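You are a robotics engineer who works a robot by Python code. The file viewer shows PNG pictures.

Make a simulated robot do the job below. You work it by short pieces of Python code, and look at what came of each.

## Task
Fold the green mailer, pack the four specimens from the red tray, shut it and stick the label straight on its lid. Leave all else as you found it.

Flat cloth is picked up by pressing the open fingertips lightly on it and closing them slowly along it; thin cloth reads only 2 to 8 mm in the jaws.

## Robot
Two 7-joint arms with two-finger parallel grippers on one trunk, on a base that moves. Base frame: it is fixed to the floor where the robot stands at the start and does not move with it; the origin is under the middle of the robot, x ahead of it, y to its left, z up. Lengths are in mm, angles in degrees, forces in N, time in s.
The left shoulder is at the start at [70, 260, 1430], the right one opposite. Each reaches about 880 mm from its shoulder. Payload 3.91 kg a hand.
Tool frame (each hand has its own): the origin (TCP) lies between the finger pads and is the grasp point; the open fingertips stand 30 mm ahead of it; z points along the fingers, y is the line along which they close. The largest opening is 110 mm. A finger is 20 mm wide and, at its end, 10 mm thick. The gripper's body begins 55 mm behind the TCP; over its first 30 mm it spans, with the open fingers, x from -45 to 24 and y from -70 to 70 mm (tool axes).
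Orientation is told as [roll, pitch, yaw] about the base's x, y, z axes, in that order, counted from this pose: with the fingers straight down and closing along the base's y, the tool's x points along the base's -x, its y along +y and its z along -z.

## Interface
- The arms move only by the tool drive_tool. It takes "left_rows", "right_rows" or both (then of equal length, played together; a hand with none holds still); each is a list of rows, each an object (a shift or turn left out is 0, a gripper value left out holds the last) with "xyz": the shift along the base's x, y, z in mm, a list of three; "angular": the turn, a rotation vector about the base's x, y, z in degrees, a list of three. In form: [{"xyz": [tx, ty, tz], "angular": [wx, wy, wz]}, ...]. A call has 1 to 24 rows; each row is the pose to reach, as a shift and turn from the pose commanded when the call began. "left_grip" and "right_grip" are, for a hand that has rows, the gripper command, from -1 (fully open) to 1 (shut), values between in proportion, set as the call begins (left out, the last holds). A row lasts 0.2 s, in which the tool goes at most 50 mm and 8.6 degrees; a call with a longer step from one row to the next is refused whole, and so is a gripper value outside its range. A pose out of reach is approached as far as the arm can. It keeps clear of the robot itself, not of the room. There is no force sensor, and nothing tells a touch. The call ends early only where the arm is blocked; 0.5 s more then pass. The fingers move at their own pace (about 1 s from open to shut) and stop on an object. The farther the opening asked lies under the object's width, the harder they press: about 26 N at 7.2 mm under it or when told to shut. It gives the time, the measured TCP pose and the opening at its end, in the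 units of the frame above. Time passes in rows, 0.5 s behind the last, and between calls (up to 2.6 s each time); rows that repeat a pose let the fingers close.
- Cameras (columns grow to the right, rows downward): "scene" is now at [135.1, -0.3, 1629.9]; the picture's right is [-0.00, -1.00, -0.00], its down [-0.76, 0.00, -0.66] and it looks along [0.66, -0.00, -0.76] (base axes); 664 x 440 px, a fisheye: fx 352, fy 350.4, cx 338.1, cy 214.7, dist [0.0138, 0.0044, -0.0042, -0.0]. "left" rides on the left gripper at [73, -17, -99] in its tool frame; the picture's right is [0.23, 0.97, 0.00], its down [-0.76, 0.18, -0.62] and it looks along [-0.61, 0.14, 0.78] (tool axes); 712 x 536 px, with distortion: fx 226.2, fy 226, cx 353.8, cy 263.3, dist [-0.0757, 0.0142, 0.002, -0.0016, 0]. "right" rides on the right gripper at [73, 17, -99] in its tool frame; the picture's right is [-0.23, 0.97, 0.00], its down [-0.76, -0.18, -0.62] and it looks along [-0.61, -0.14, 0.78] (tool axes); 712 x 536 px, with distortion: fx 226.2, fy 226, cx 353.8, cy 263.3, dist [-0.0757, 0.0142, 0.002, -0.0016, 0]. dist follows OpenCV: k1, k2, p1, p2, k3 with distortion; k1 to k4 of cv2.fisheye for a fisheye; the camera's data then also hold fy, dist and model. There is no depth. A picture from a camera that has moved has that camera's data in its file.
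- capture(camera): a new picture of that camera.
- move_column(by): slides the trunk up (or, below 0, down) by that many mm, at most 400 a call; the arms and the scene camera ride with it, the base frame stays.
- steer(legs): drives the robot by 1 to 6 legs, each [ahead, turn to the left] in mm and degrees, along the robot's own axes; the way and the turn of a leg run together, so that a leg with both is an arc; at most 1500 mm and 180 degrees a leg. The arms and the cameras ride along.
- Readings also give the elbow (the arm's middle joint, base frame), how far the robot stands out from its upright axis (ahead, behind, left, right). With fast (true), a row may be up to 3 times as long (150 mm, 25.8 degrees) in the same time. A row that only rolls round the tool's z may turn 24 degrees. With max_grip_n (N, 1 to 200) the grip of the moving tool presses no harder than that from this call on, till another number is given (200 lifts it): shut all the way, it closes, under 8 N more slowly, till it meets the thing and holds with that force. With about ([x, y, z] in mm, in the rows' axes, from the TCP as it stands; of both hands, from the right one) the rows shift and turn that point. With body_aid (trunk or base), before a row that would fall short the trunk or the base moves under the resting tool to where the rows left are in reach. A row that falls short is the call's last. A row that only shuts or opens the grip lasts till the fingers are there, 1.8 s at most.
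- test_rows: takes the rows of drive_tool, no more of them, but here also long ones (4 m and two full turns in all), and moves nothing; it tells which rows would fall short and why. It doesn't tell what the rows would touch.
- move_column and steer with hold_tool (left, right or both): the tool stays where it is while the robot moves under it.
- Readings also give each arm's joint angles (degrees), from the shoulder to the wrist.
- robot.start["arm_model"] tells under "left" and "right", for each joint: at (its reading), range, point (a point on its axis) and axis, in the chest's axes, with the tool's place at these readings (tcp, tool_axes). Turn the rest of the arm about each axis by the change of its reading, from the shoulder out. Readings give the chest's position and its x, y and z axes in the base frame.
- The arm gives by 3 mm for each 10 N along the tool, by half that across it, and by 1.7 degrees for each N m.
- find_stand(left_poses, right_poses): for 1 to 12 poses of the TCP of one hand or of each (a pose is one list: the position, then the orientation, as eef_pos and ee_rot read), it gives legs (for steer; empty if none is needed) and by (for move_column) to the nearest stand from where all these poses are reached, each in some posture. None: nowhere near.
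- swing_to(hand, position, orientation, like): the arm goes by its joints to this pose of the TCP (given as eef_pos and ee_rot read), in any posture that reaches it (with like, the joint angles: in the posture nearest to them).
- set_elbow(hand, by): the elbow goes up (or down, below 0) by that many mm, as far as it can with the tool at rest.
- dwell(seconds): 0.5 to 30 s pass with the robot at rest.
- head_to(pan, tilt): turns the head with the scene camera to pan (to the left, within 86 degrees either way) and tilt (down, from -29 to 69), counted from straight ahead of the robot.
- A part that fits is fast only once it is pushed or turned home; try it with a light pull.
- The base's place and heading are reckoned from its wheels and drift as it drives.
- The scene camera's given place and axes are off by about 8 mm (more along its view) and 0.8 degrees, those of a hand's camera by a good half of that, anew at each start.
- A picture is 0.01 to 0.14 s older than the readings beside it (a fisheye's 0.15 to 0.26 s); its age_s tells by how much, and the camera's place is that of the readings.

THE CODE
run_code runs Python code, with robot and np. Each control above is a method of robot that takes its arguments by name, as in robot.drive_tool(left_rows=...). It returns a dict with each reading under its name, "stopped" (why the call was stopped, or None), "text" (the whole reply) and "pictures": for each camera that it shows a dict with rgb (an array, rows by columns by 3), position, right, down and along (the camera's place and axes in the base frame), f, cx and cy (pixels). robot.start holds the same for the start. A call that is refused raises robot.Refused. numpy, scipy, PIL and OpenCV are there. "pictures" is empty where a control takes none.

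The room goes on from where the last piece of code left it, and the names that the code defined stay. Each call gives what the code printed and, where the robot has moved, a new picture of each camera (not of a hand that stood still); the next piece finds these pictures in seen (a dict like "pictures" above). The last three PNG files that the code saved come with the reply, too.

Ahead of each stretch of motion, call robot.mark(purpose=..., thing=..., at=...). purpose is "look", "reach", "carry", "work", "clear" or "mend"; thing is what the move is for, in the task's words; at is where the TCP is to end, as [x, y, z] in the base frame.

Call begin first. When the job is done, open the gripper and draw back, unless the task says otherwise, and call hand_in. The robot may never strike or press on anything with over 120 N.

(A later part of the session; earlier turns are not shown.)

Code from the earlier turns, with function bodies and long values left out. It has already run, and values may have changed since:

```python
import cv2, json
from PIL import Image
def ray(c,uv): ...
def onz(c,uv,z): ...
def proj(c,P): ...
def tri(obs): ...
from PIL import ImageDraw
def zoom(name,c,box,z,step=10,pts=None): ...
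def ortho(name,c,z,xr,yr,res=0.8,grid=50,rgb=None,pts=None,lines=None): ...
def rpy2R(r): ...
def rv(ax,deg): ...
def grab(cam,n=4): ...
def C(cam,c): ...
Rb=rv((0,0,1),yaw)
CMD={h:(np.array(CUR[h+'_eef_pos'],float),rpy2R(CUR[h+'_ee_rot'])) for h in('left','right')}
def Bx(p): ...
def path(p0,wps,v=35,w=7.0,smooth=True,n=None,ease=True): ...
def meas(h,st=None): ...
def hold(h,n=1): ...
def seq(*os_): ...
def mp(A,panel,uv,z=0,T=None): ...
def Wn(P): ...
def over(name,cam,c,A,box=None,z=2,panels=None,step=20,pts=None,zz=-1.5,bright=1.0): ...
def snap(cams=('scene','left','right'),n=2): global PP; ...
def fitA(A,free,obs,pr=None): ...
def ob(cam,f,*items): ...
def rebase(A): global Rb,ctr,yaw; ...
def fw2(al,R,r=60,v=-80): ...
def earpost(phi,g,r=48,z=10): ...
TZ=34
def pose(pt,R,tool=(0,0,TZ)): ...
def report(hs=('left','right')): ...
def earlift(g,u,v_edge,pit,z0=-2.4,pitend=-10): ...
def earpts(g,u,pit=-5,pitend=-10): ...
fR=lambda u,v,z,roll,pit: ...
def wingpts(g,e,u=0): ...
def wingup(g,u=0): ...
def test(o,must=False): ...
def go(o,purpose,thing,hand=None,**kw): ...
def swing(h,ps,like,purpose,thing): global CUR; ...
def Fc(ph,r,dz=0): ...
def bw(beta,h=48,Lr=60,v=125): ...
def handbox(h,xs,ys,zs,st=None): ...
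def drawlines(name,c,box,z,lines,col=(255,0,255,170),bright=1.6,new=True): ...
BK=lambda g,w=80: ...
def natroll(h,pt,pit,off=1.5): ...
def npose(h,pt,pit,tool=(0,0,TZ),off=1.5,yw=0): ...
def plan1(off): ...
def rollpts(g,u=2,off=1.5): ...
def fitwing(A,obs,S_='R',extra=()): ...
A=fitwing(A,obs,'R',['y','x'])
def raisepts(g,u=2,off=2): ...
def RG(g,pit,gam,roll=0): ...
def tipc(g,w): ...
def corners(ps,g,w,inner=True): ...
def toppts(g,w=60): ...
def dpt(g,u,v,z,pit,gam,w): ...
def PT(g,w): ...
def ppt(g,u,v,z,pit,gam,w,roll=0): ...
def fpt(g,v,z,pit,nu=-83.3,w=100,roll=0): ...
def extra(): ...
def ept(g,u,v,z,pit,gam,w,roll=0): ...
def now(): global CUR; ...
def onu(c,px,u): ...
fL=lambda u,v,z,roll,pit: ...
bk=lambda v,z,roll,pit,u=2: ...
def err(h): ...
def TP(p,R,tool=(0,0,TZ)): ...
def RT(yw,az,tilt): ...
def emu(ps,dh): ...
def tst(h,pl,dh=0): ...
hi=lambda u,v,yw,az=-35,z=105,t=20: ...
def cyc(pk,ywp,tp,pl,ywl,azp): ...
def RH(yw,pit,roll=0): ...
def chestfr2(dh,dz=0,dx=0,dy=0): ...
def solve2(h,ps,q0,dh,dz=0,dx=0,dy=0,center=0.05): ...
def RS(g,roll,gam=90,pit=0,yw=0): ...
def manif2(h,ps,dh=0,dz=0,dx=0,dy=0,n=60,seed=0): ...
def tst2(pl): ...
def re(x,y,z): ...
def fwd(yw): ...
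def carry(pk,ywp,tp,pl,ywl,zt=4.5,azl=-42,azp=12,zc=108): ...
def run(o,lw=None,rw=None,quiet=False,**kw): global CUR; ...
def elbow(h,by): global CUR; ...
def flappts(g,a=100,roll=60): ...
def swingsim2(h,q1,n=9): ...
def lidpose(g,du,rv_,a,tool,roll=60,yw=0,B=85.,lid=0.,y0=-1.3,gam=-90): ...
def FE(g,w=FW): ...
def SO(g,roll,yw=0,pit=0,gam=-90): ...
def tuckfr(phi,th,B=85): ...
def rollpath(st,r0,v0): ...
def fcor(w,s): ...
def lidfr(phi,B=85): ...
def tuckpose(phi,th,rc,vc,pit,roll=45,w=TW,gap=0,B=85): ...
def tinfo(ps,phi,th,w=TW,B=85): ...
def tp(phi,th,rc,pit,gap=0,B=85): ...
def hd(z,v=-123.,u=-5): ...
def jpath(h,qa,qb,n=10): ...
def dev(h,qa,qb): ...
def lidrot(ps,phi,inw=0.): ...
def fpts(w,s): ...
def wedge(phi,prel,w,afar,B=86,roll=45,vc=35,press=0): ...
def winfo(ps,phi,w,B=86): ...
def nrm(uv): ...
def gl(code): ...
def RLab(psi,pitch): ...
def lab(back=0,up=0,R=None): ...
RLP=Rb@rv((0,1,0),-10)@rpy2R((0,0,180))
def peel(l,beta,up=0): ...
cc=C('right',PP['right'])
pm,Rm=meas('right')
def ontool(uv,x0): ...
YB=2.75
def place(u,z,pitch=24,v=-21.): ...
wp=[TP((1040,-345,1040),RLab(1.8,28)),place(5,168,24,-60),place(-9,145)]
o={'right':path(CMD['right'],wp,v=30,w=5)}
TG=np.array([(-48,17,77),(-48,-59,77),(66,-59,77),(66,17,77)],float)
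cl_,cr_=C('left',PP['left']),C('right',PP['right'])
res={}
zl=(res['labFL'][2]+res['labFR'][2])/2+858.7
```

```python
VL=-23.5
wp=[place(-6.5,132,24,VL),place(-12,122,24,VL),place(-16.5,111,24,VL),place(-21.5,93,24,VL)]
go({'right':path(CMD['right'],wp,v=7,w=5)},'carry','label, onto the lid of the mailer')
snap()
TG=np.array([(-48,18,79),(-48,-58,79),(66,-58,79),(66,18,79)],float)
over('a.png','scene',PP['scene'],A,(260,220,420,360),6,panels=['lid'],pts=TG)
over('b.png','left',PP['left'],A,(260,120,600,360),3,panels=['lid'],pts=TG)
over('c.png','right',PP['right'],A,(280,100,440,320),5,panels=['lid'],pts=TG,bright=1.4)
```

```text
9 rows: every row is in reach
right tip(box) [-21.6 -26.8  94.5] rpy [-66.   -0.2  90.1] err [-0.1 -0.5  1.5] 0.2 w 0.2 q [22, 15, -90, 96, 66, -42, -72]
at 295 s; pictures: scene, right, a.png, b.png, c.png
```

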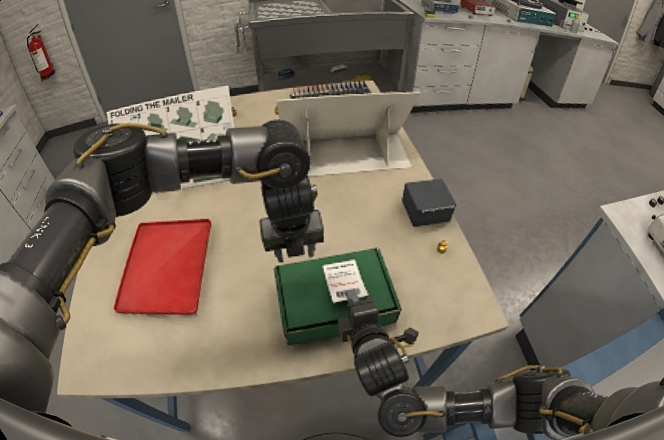

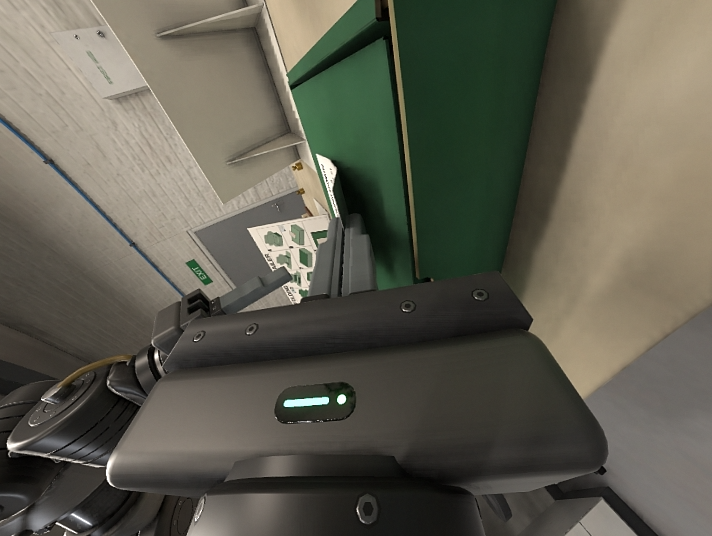

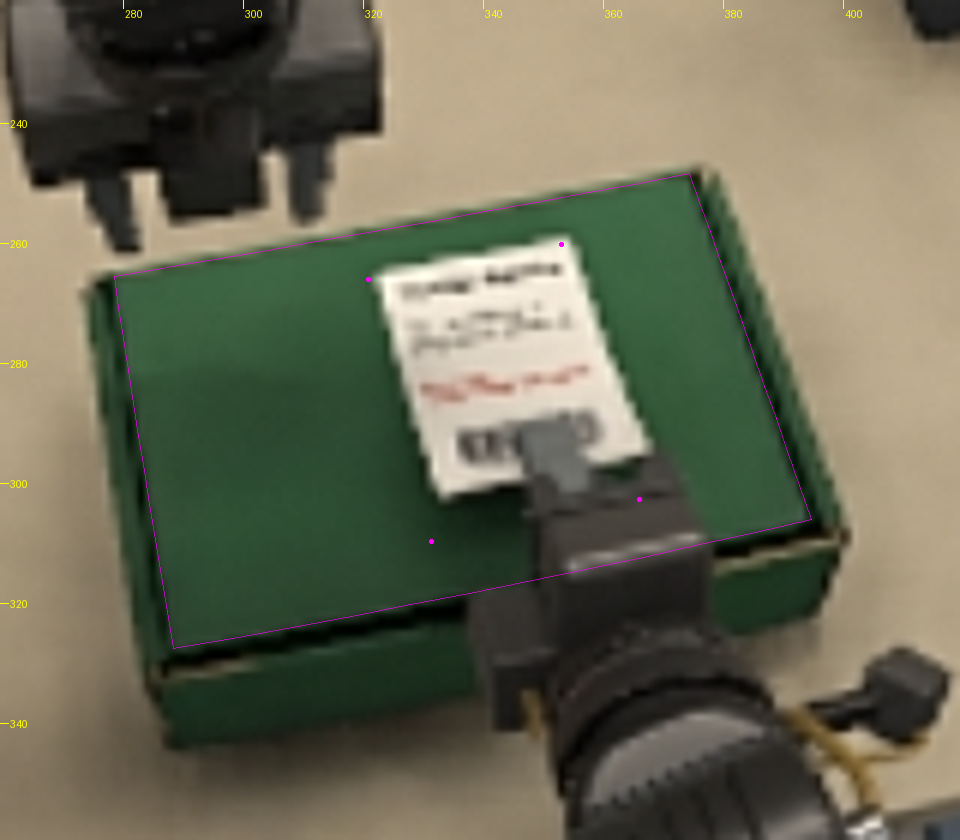

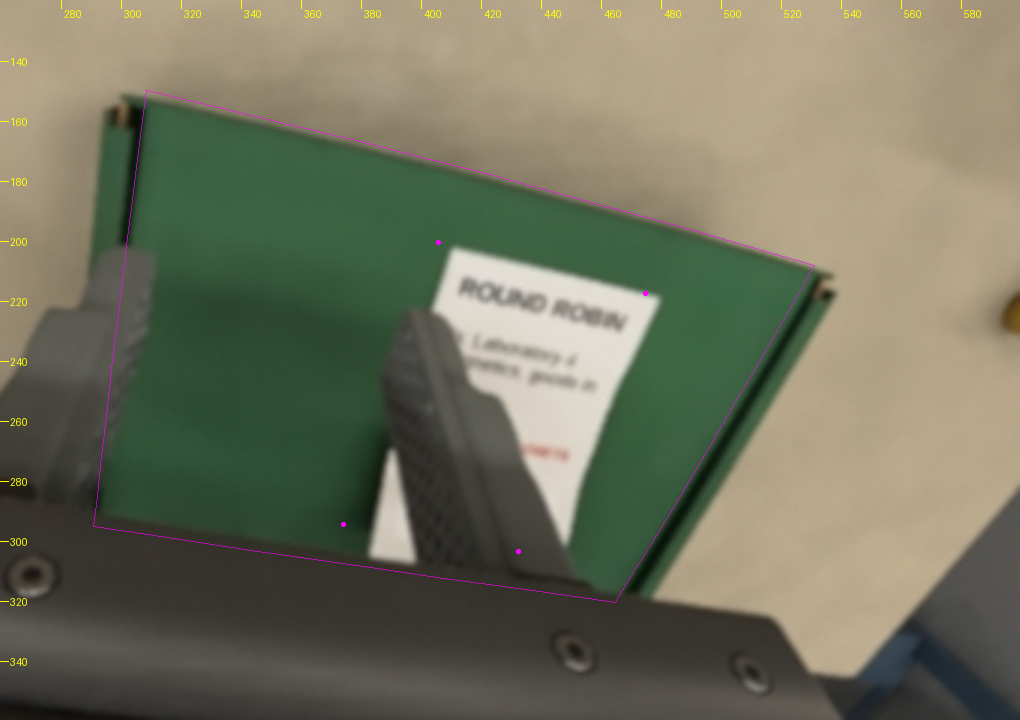

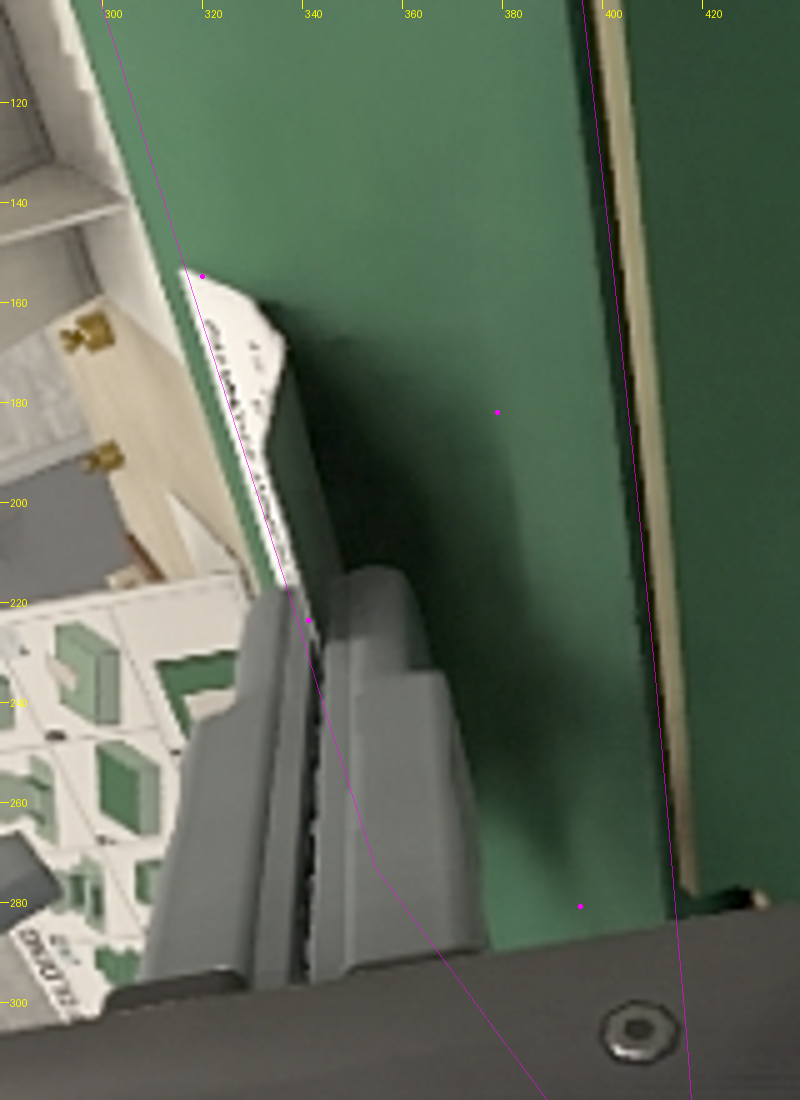

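```python
def boxortho(name,cam,pic,z=79,ur=(-100,110),vr=(-140,140),res=0.28):
    cc=C(cam,pic);us=np.arange(ur[1],ur[0],-res);vs=np.arange(vr[1],vr[0],-res);U_,V_=np.meshgrid(us,vs,indexing='ij')
    uv=proj(cc,Wn(np.c_[U_.ravel(),V_.ravel(),np.full(U_.size,z)])).reshape(*U_.shape,2).astype(np.float32)
    img=cv2.remap(np.asarray(cc['rgb']).astype(np.uint8),uv[...,0],uv[...,1],cv2.INTER_CUBIC)
    im=Image.fromarray(img);d=ImageDraw.Draw(im,'RGBA')
    for x in range(int(np.ceil(ur[0]/20))*20,ur[1],20): r=(ur[1]-x)/res;d.line([(0,r),(im.width,r)],fill=(255,0,255,60));d.text((2,r),str(x),fill=(255,255,0))
    for y in range(int(np.ceil(vr[0]/20))*20,vr[1],20): r=(vr[1]-y)/res;d.line([(r,0),(r,im.height)],fill=(255,0,255,60));d.text((r+2,2),str(y),fill=(255,255,0))
    im.save(name);return img,us,vs
def edgefit(img,us,vs,kind,at,rng,half=6,ch=0):
    g=img[...,ch].astype(float);P=[]
    for t in np.arange(rng[0],rng[1],1.):
        if kind=='u':
            j=np.argmin(abs(vs-t));m=np.where(abs(us-at)<half)[0];pr=g[m,max(j-1,0):j+2].mean(1);x=us[m]
        else:
            i=np.argmin(abs(us-t));m=np.where(abs(vs-at)<half)[0];pr=g[max(i-1,0):i+2,m].mean(0);x=vs[m]
        d=np.diff(pr);d=np.clip(d*np.sign(d.sum()),0,None)**2;P.append((t,(d*(x[1:]+x[:-1])/2).sum()/d.sum()))
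    P=np.array(P);k=np.polyfit(P[:,0],P[:,1],1);return round(float(np.polyval(k,np.mean(rng))),1),round(float(np.degrees(np.arctan(k[0])))*(-1 if kind=='u' else 1),2)
img,us,vs=boxortho('a.png','left',PP['left'])
print('back edge',edgefit(img,us,vs,'u',89,(-100,100)),'label far',edgefit(img,us,vs,'u',66,(-55,8)),'label right',edgefit(img,us,vs,'v',-63,(32,62)))
img,us,vs=boxortho('b.png','scene',PP['scene'])
print('back edge',edgefit(img,us,vs,'u',91,(-100,100)),'label far',edgefit(img,us,vs,'u',69,(-55,8)))
```

```text
back edge (88.6, 0.26) label far (65.9, 0.29) label right (-64.7, 0.19)
back edge (89.6, -0.01) label far (68.5, -0.45)
at 295 s; pictures: a.png, b.png
```

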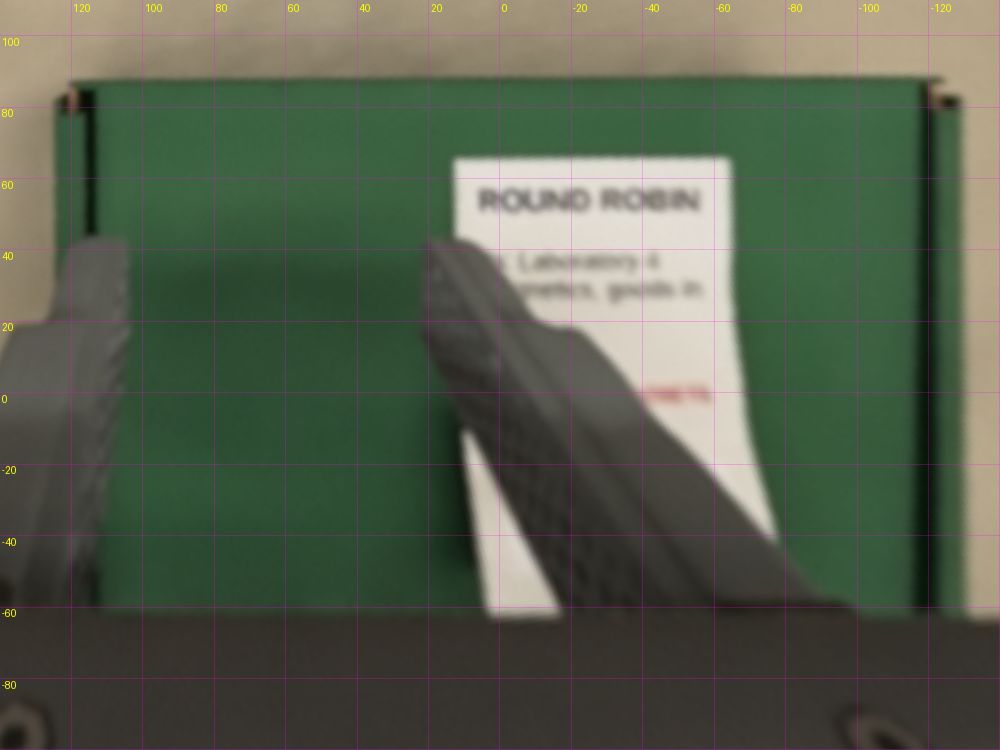

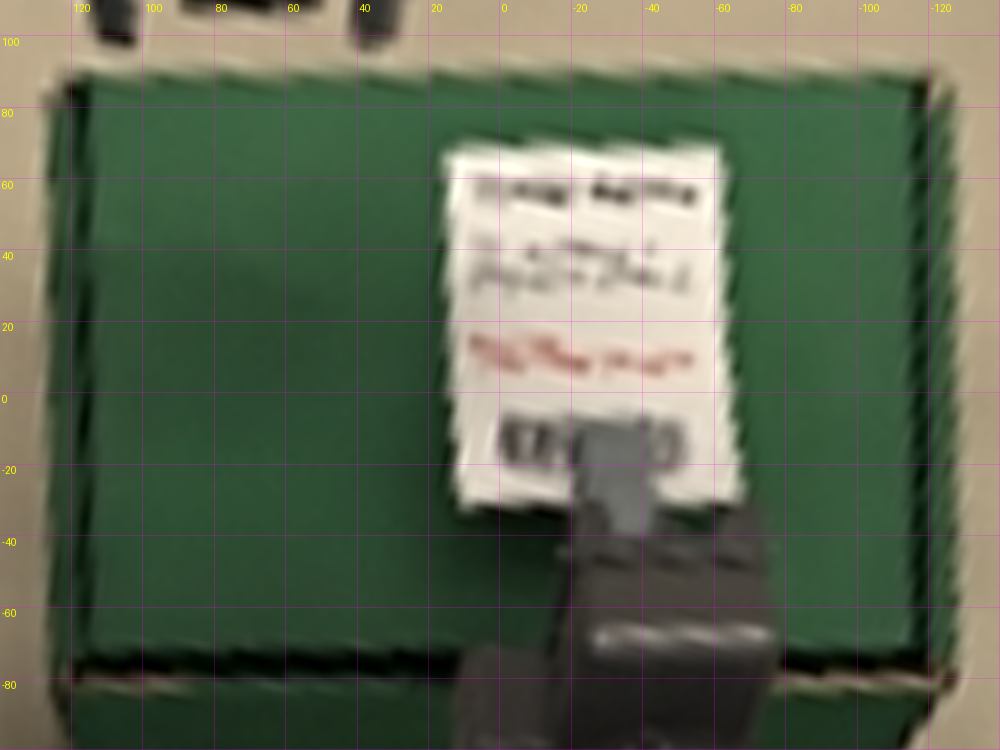

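```python
def dab(u,z,v=-24.5): return pose((u,v,z),RLP,(-10,0,TZ))
wp=[dab(45,112,-8),dab(45,88),dab(45,73)+(4.5,)]
o={'left':path(CMD['left'],wp,v=24,w=5)};o=seq(o,{'left':[o['left'][-1]]})
go(o,'work','label, pressed on the lid',lw=30)
print(err('left'),err('right'))
snap()
over('a.png','scene',PP['scene'],A,(260,200,420,360),5,panels=['lid'],pts=TG)
over('b.png','left',PP['left'],A,(200,100,520,340),3,panels=['lid'],pts=TG)
over('c.png','right',PP['right'],A,(240,100,440,320),4,panels=['lid'],pts=TG,bright=1.4)
```

```text
11 rows: every row is in reach
left tip(box) [ 58.7 -26.4  78.9] rpy [  0.    9.7 179.9] err [ 4.  -1.9  4.2] 0.3 w 29.5 q [76, -10, -112, 53, -64, -9, -12]
[ 4.  -1.9  4.2] [-0.1 -0.3  1.1]
at 297 s; pictures: scene, left, a.png, b.png, c.png
```

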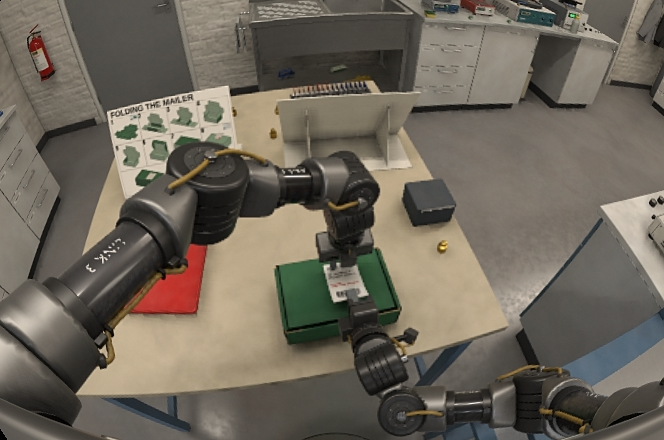

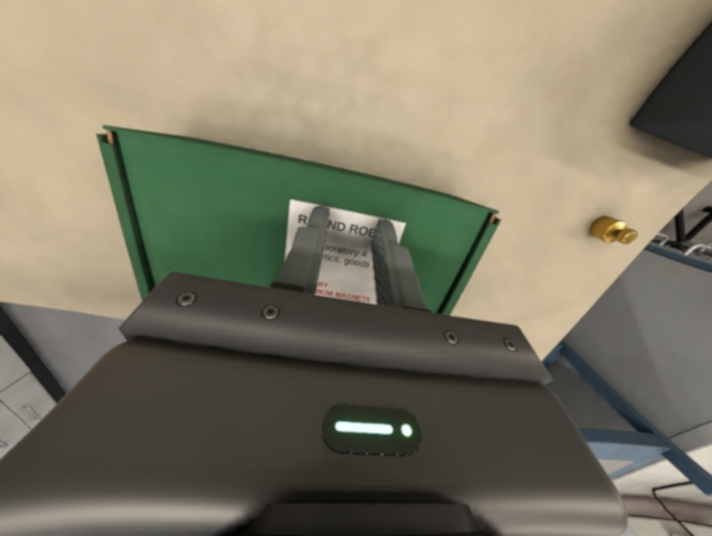

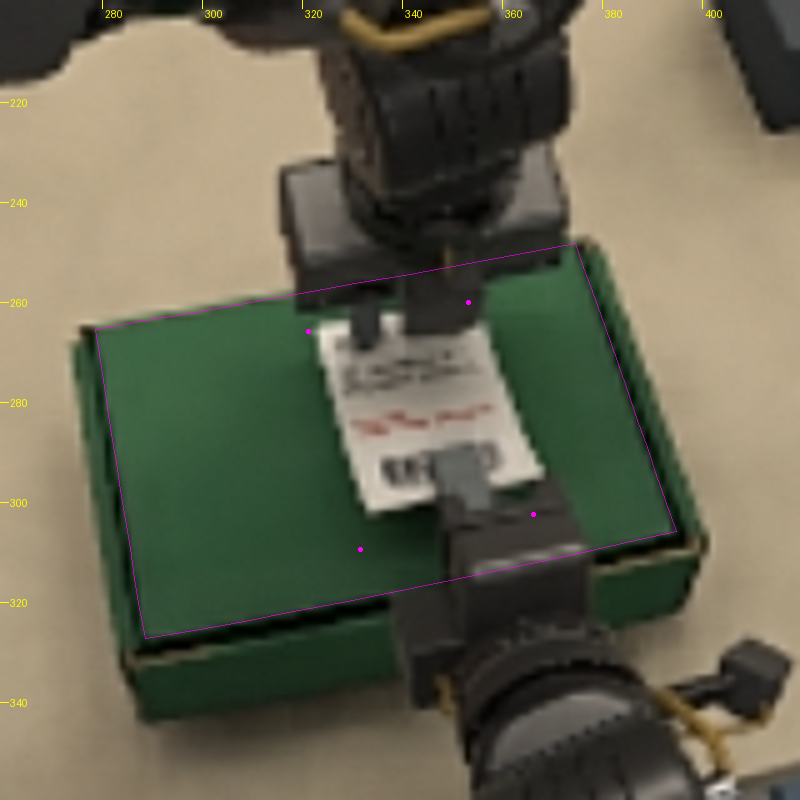

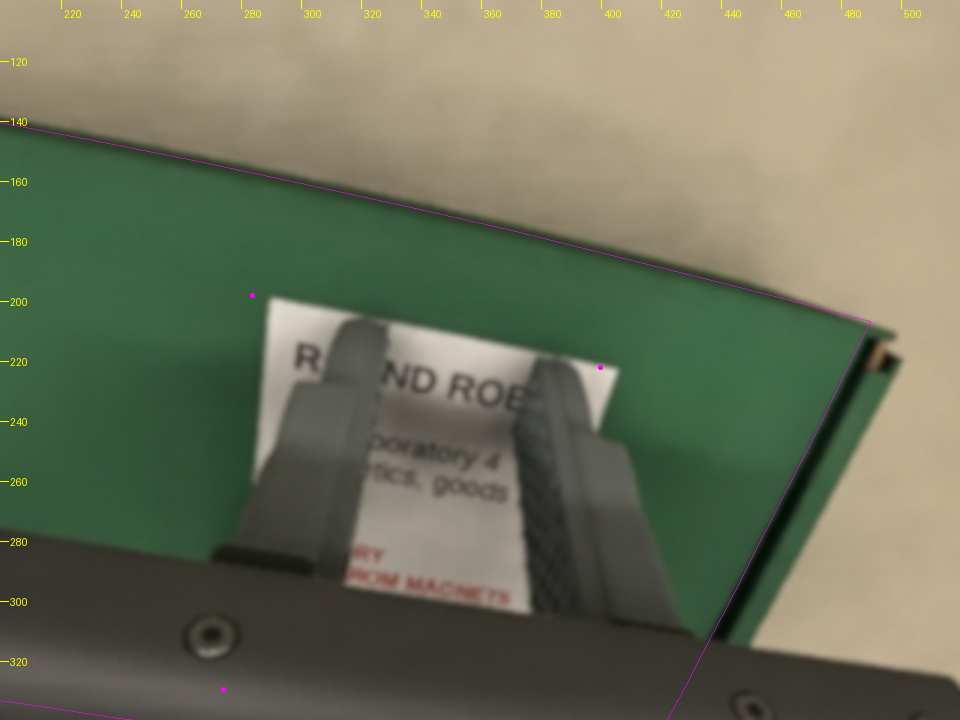

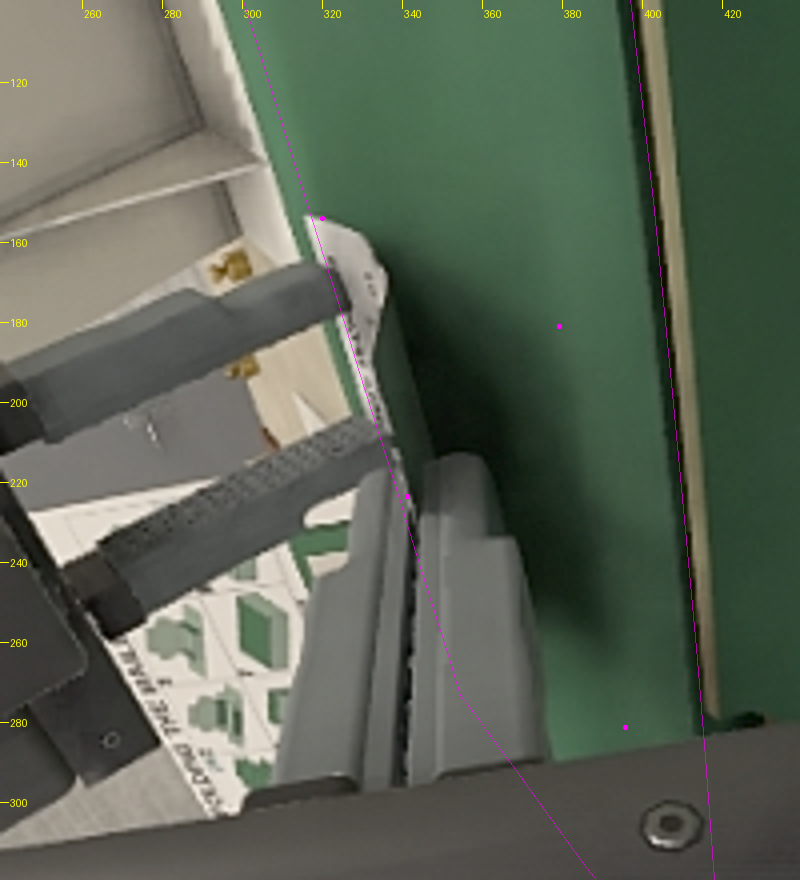

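```python
pr_,Rr_=CMD['right'];dz_=Rr_[:,2]
wp=[(pr_-dz_*30+np.array([0,0,1.]),Rr_,10),(pr_-dz_*55+Rb@np.array([0,-12,14.]),Rr_,22),pose((-70,-235,190),RLab(YB,32))]
o=seq(hold('right',1),{'right':path(CMD['right'],wp,v=35,w=5)})
go(o,'clear','label on the lid',rw=8)
print(err('left'),err('right'))
snap()
over('a.png','scene',PP['scene'],A,(260,200,420,360),5,panels=['lid'],pts=TG)
over('b.png','left',PP['left'],A,(200,100,520,340),3,panels=['lid'],pts=TG)
```

```text
13 rows: every row is in reach
right tip(box) [ -68.5 -234.9  191.6] rpy [-58.1  -0.1  90. ] err [1.5 0.  1.6] 0.1 w 8.0 q [25, 54, -76, 129, 34, -55, -48]
[ 4.1 -2.   4.2] [1.5 0.  1.6]
at 300 s; pictures: scene, right, a.png, b.png
```

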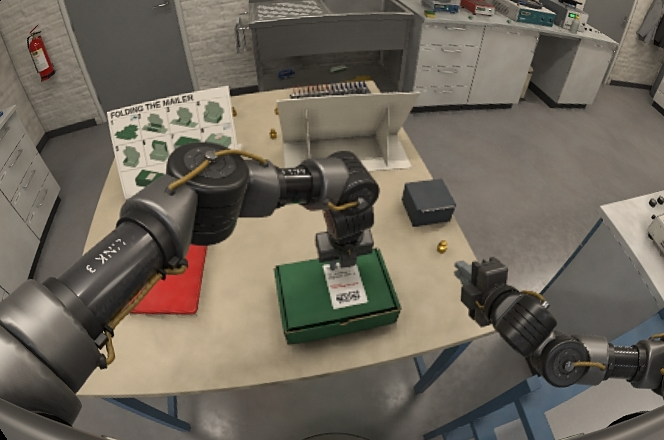

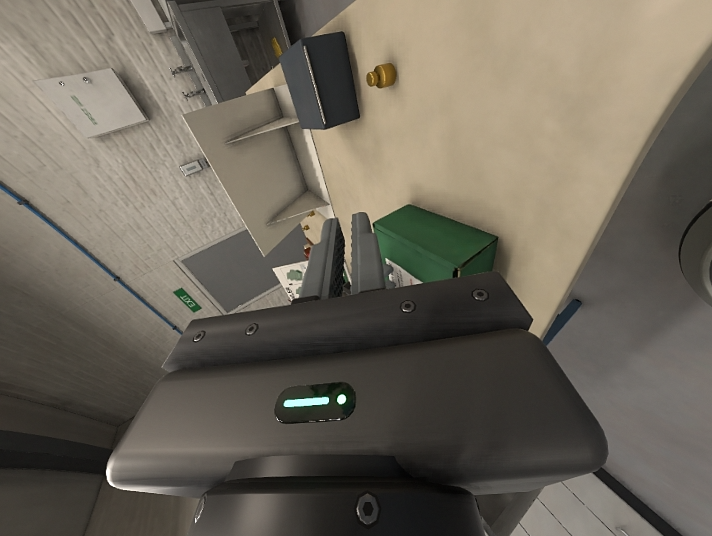

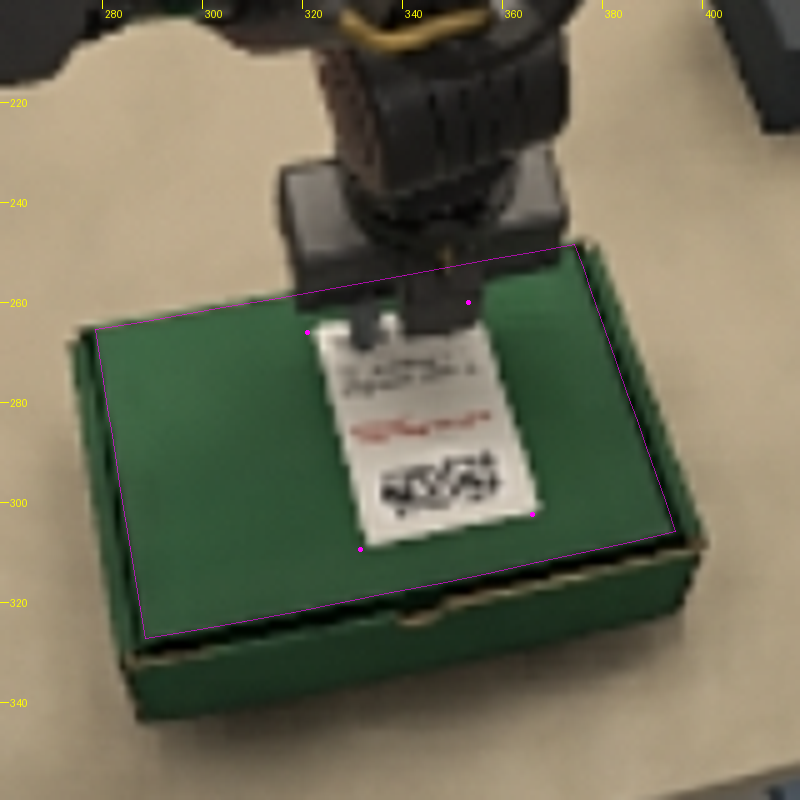

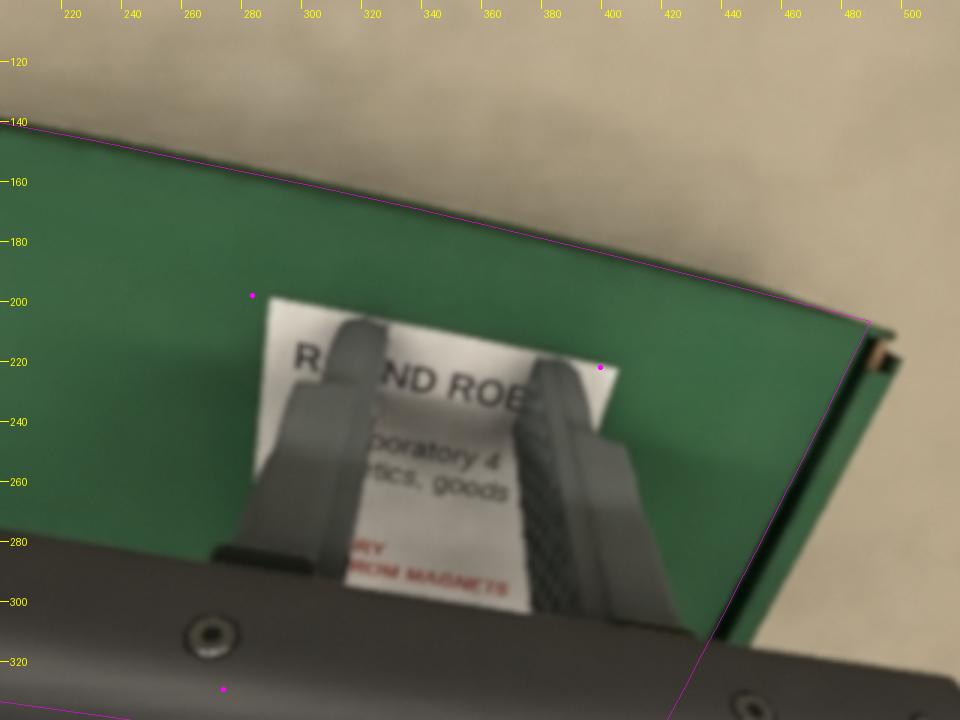

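```python
up=45
for u_,z_ in((7,71),(-31,70)):
    wp=[dab(up-2,85)+(8,),dab((up+u_)/2,90)+(16,),dab(u_+1,84)+(16,),dab(u_,z_)+(4.5,)]
    o={'left':path(CMD['left'],wp,v=16,w=5,ease=False)};o=seq(o,{'left':[o['left'][-1]]*3})
    go(o,'work','label, pressed on the lid');up=u_
snap()
over('a.png','scene',PP['scene'],A,(260,200,420,360),5,panels=['lid'],pts=TG)
over('b.png','left',PP['left'],A,(160,20,540,340),2.5,panels=['lid'],pts=TG)
```

```text
10 rows: every row is in reach
left tip(box) [ 20.2 -25.8  76.3] rpy [   0.1    9.8 -180. ] err [ 3.5 -1.3  3.6] 0.2 w 29.4 q [75, -8, -110, 63, -67, -15, -4]
11 rows: every row is in reach
left tip(box) [-19.  -27.2  76. ] rpy [   0.     9.9 -180. ] err [ 2.2 -2.7  4.3] 0.1 w 30.1 q [74, -8, -109, 71, -70, -19, 3]
at 305 s; pictures: scene, left, a.png, b.png
```

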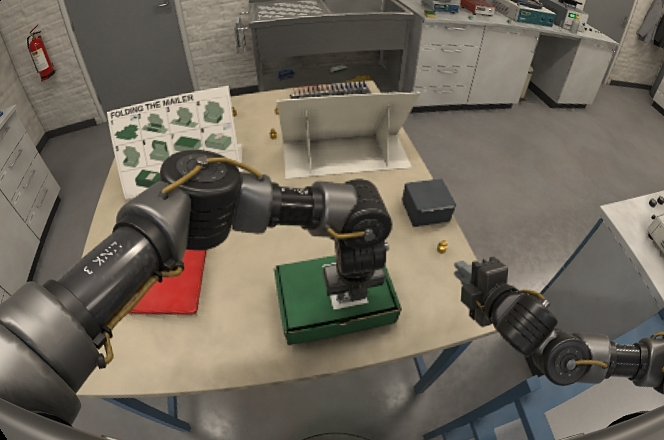

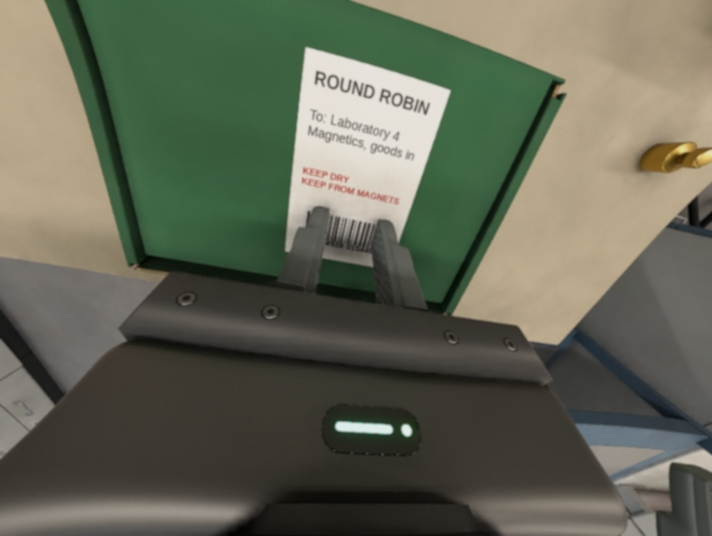

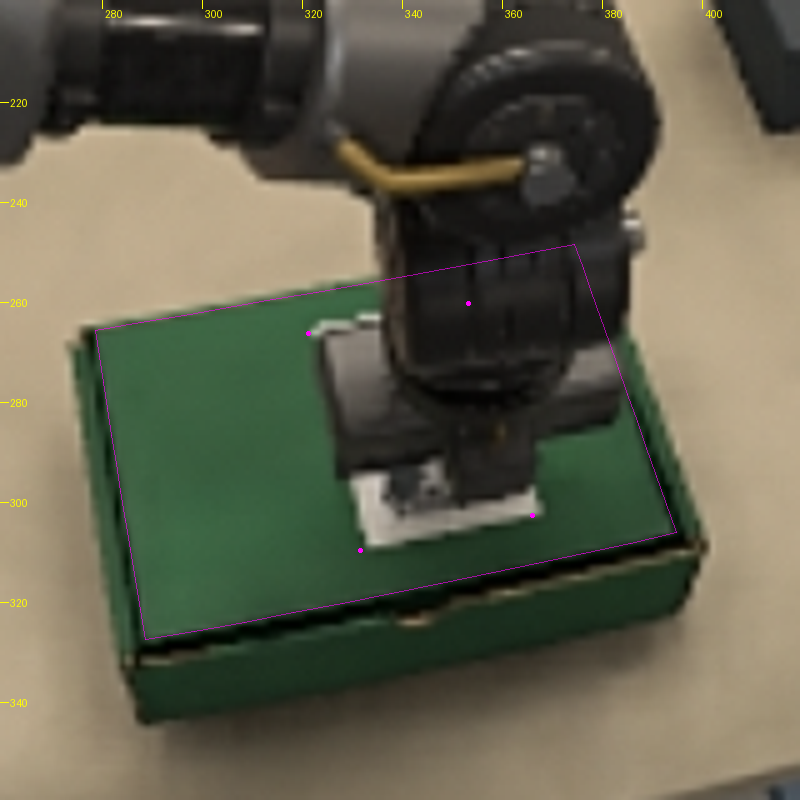

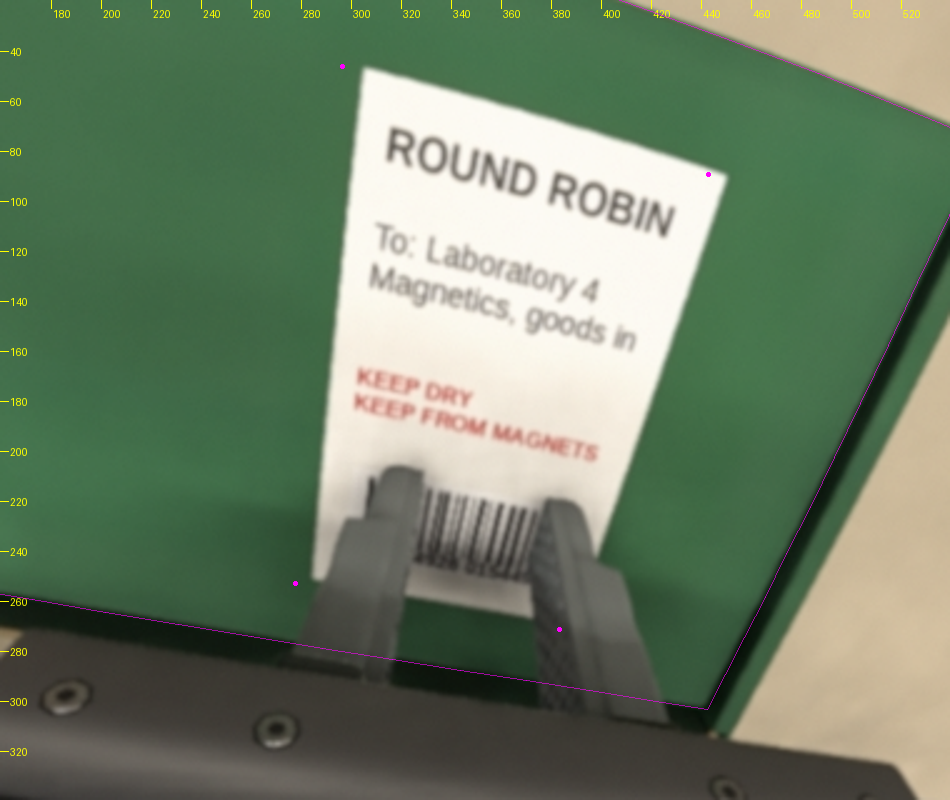

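```python
o={'left':path(CMD['left'],[dab(-31,86)+(8,),dab(-31,112,-20)+(20,)],v=16,ease=False)}
go(o,'clear','label on the lid')
PF=grab('left',3)
LEND=pose((-70,230,215),Rb@rv((0,1,0),-25)@rpy2R((0,0,180)))
o={'left':path(CMD['left'],[pose((-40,60,175),Rb@rv((0,1,0),-15)@rpy2R((0,0,180))),LEND],v=38,w=5)}
o['right']=[CMD['right']]*len(o['left'])
go(o,'clear','finished mailer',hand='left',lw=110,rw=110)
snap(n=3)
img,us,vs=boxortho('a.png','left',PF,z=76.5)
print('back',edgefit(img,us,vs,'u',88,(-90,40)),'label far',edgefit(img,us,vs,'u',66,(-55,8)),'right',edgefit(img,us,vs,'v',-63,(0,60)),'left',edgefit(img,us,vs,'v',13,(0,60)))
img,us,vs=boxortho('b.png','scene',PP['scene'],z=76.5)
print('back',edgefit(img,us,vs,'u',91,(-100,100)),'label right',edgefit(img,us,vs,'v',-63,(-40,60)),'left',edgefit(img,us,vs,'v',14,(-40,60)))
zoom('c.png',PP['scene'],(250,220,430,360),6,20)
```

```text
4 rows: every row is in reach
left tip(box) [-20.8 -21.  111.7] rpy [  0.    9.7 179.8] err [ 0.6 -1.  -2. ] 0.3 w 30.0 q [79, -7, -109, 78, -72, -17, 8]
9 rows: every row is in reach
left tip(box) [-67.1 229.9 216.2] rpy [   0.3   24.8 -180. ] err [3.1 0.1 1.3] 0.3 w 110.1 q [107, 0, -145, 144, -62, -43, 57]
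right tip(box) [ -67.9 -233.4  189.8] rpy [-57.9   0.   90.1] err [ 2.2  1.5 -0.1] 0.2 w 109.7 q [25, 54, -76, 128, 34, -54, -48]
back (88.3, 0.18) label far (66.5, 0.25) right (-63.6, -0.34) left (12.9, 0.17)
back (92.1, 0.19) label right (-61.5, -0.24) left (15.7, 0.02)
at 308 s; pictures: scene, right, left, a.png, b.png, c.png
```

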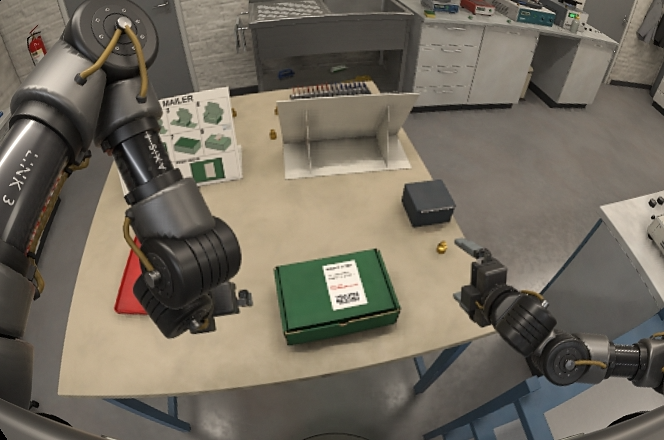

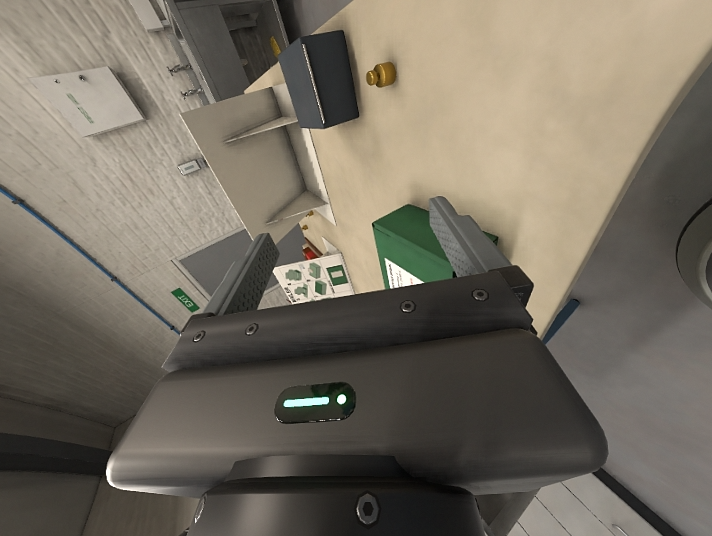

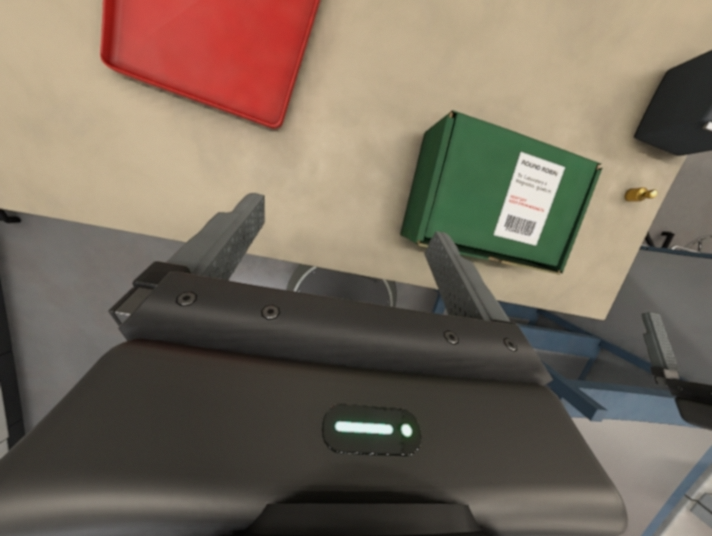

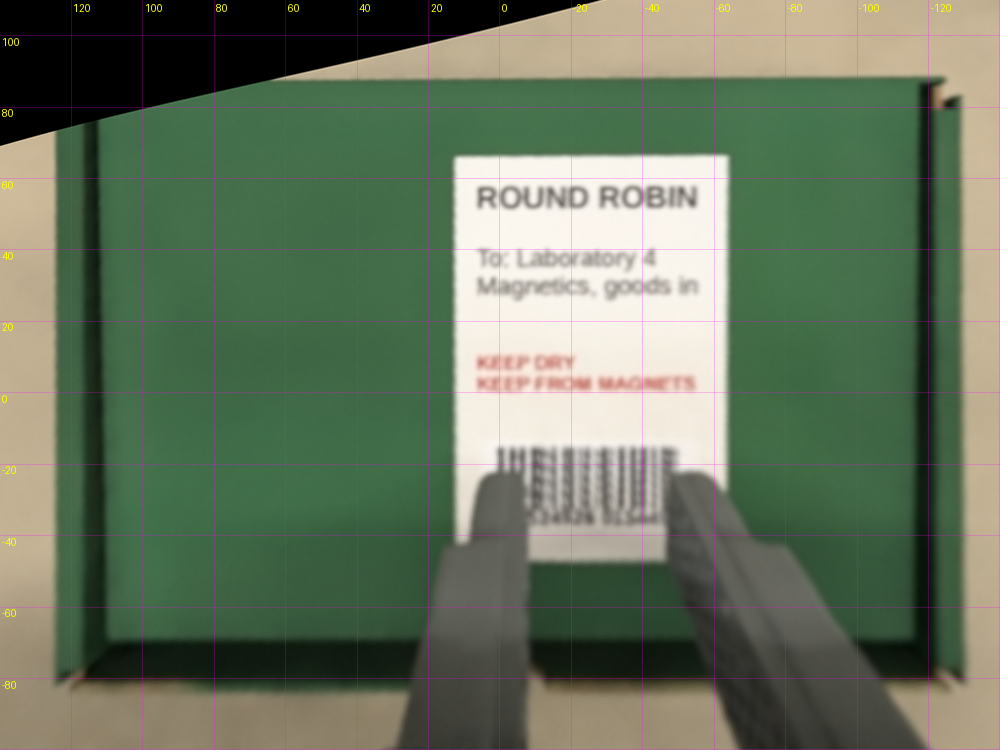

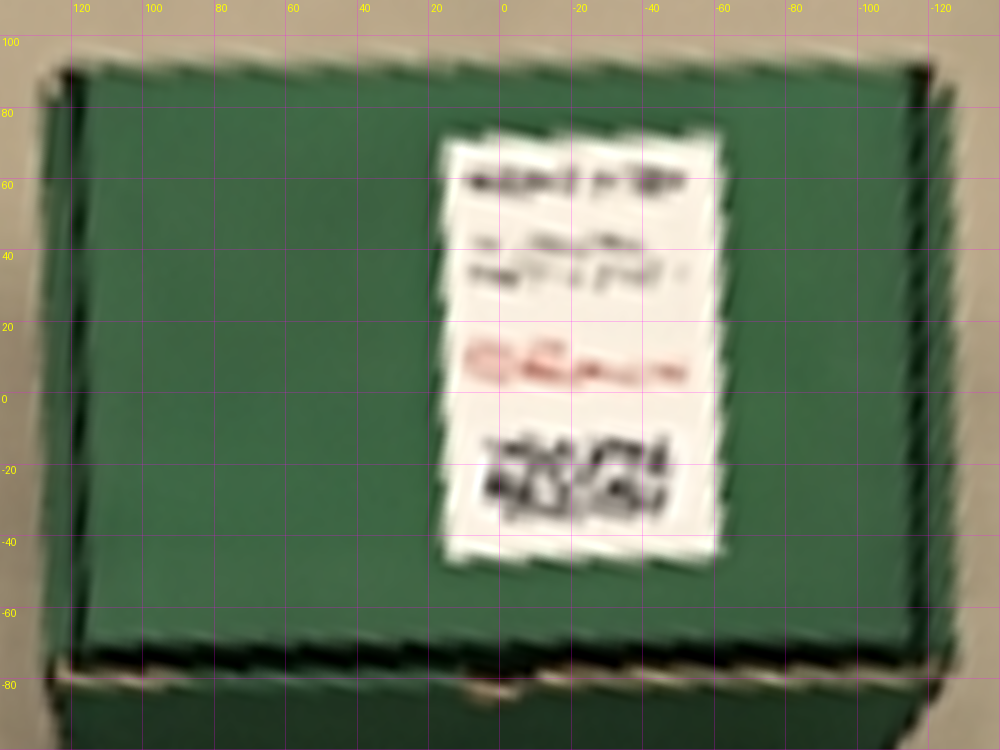

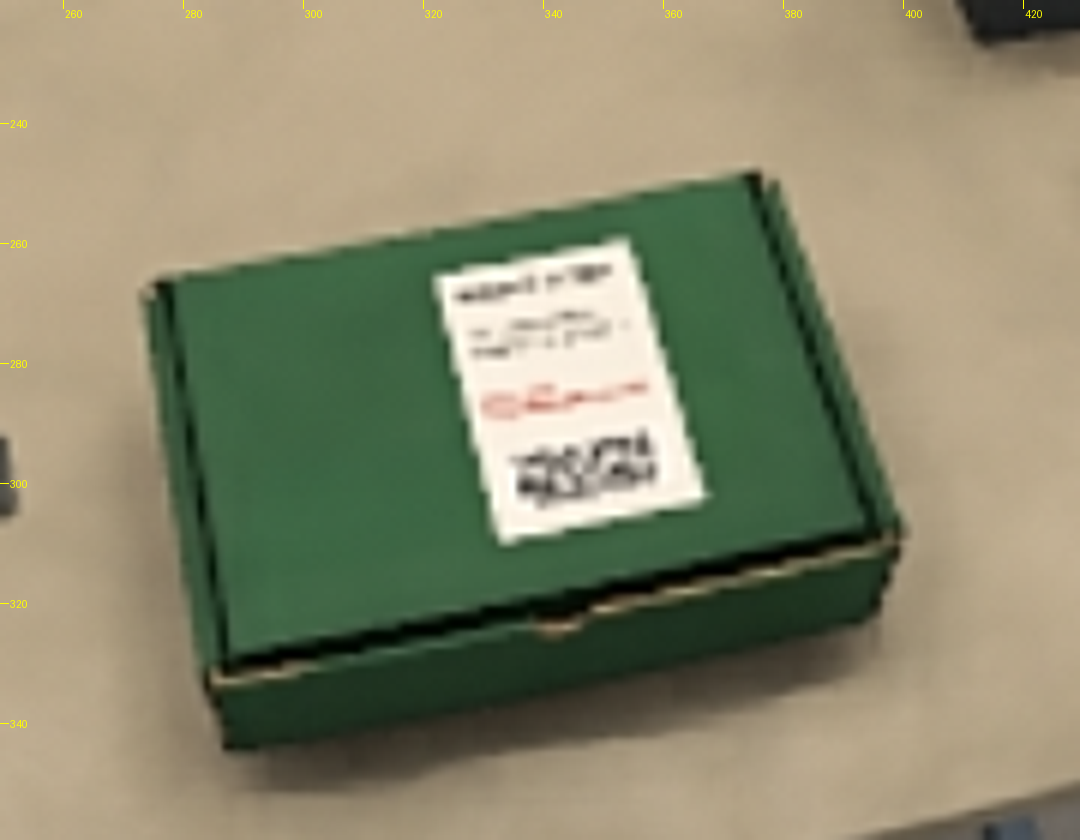

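```python
P0_=PP
CUR=robot.dwell(seconds=6)
snap(n=3)
a_=np.asarray(P0_['left']['rgb']).astype(float)[100:285,390:610];b_=np.asarray(PP['left']['rgb']).astype(float)[100:285,390:610]
print('box picture change: mean',np.abs(a_-b_).mean().round(2),'max (blurred)',np.abs(cv2.GaussianBlur(a_-b_,(5,5),0)).max().round(1))
i1=ortho(None,C('scene',robot.start['pictures']['scene']),856,(720,1750),(-620,560),1.6,100)
i2=ortho(None,C('scene',PP['scene']),856,(720,1750),(-620,560),1.6,100)
im=Image.new('RGB',(i1.width*2+10,i1.height));im.paste(i1,(0,0));im.paste(i2,(i1.width+10,0));im.save('a.png')
zoom('b.png',PP['left'],(380,90,680,300),3.5,20)
```

```text
box picture change: mean 3.48 max (blurred) 51.3
at 314 s; pictures: scene, a.png, b.png
```

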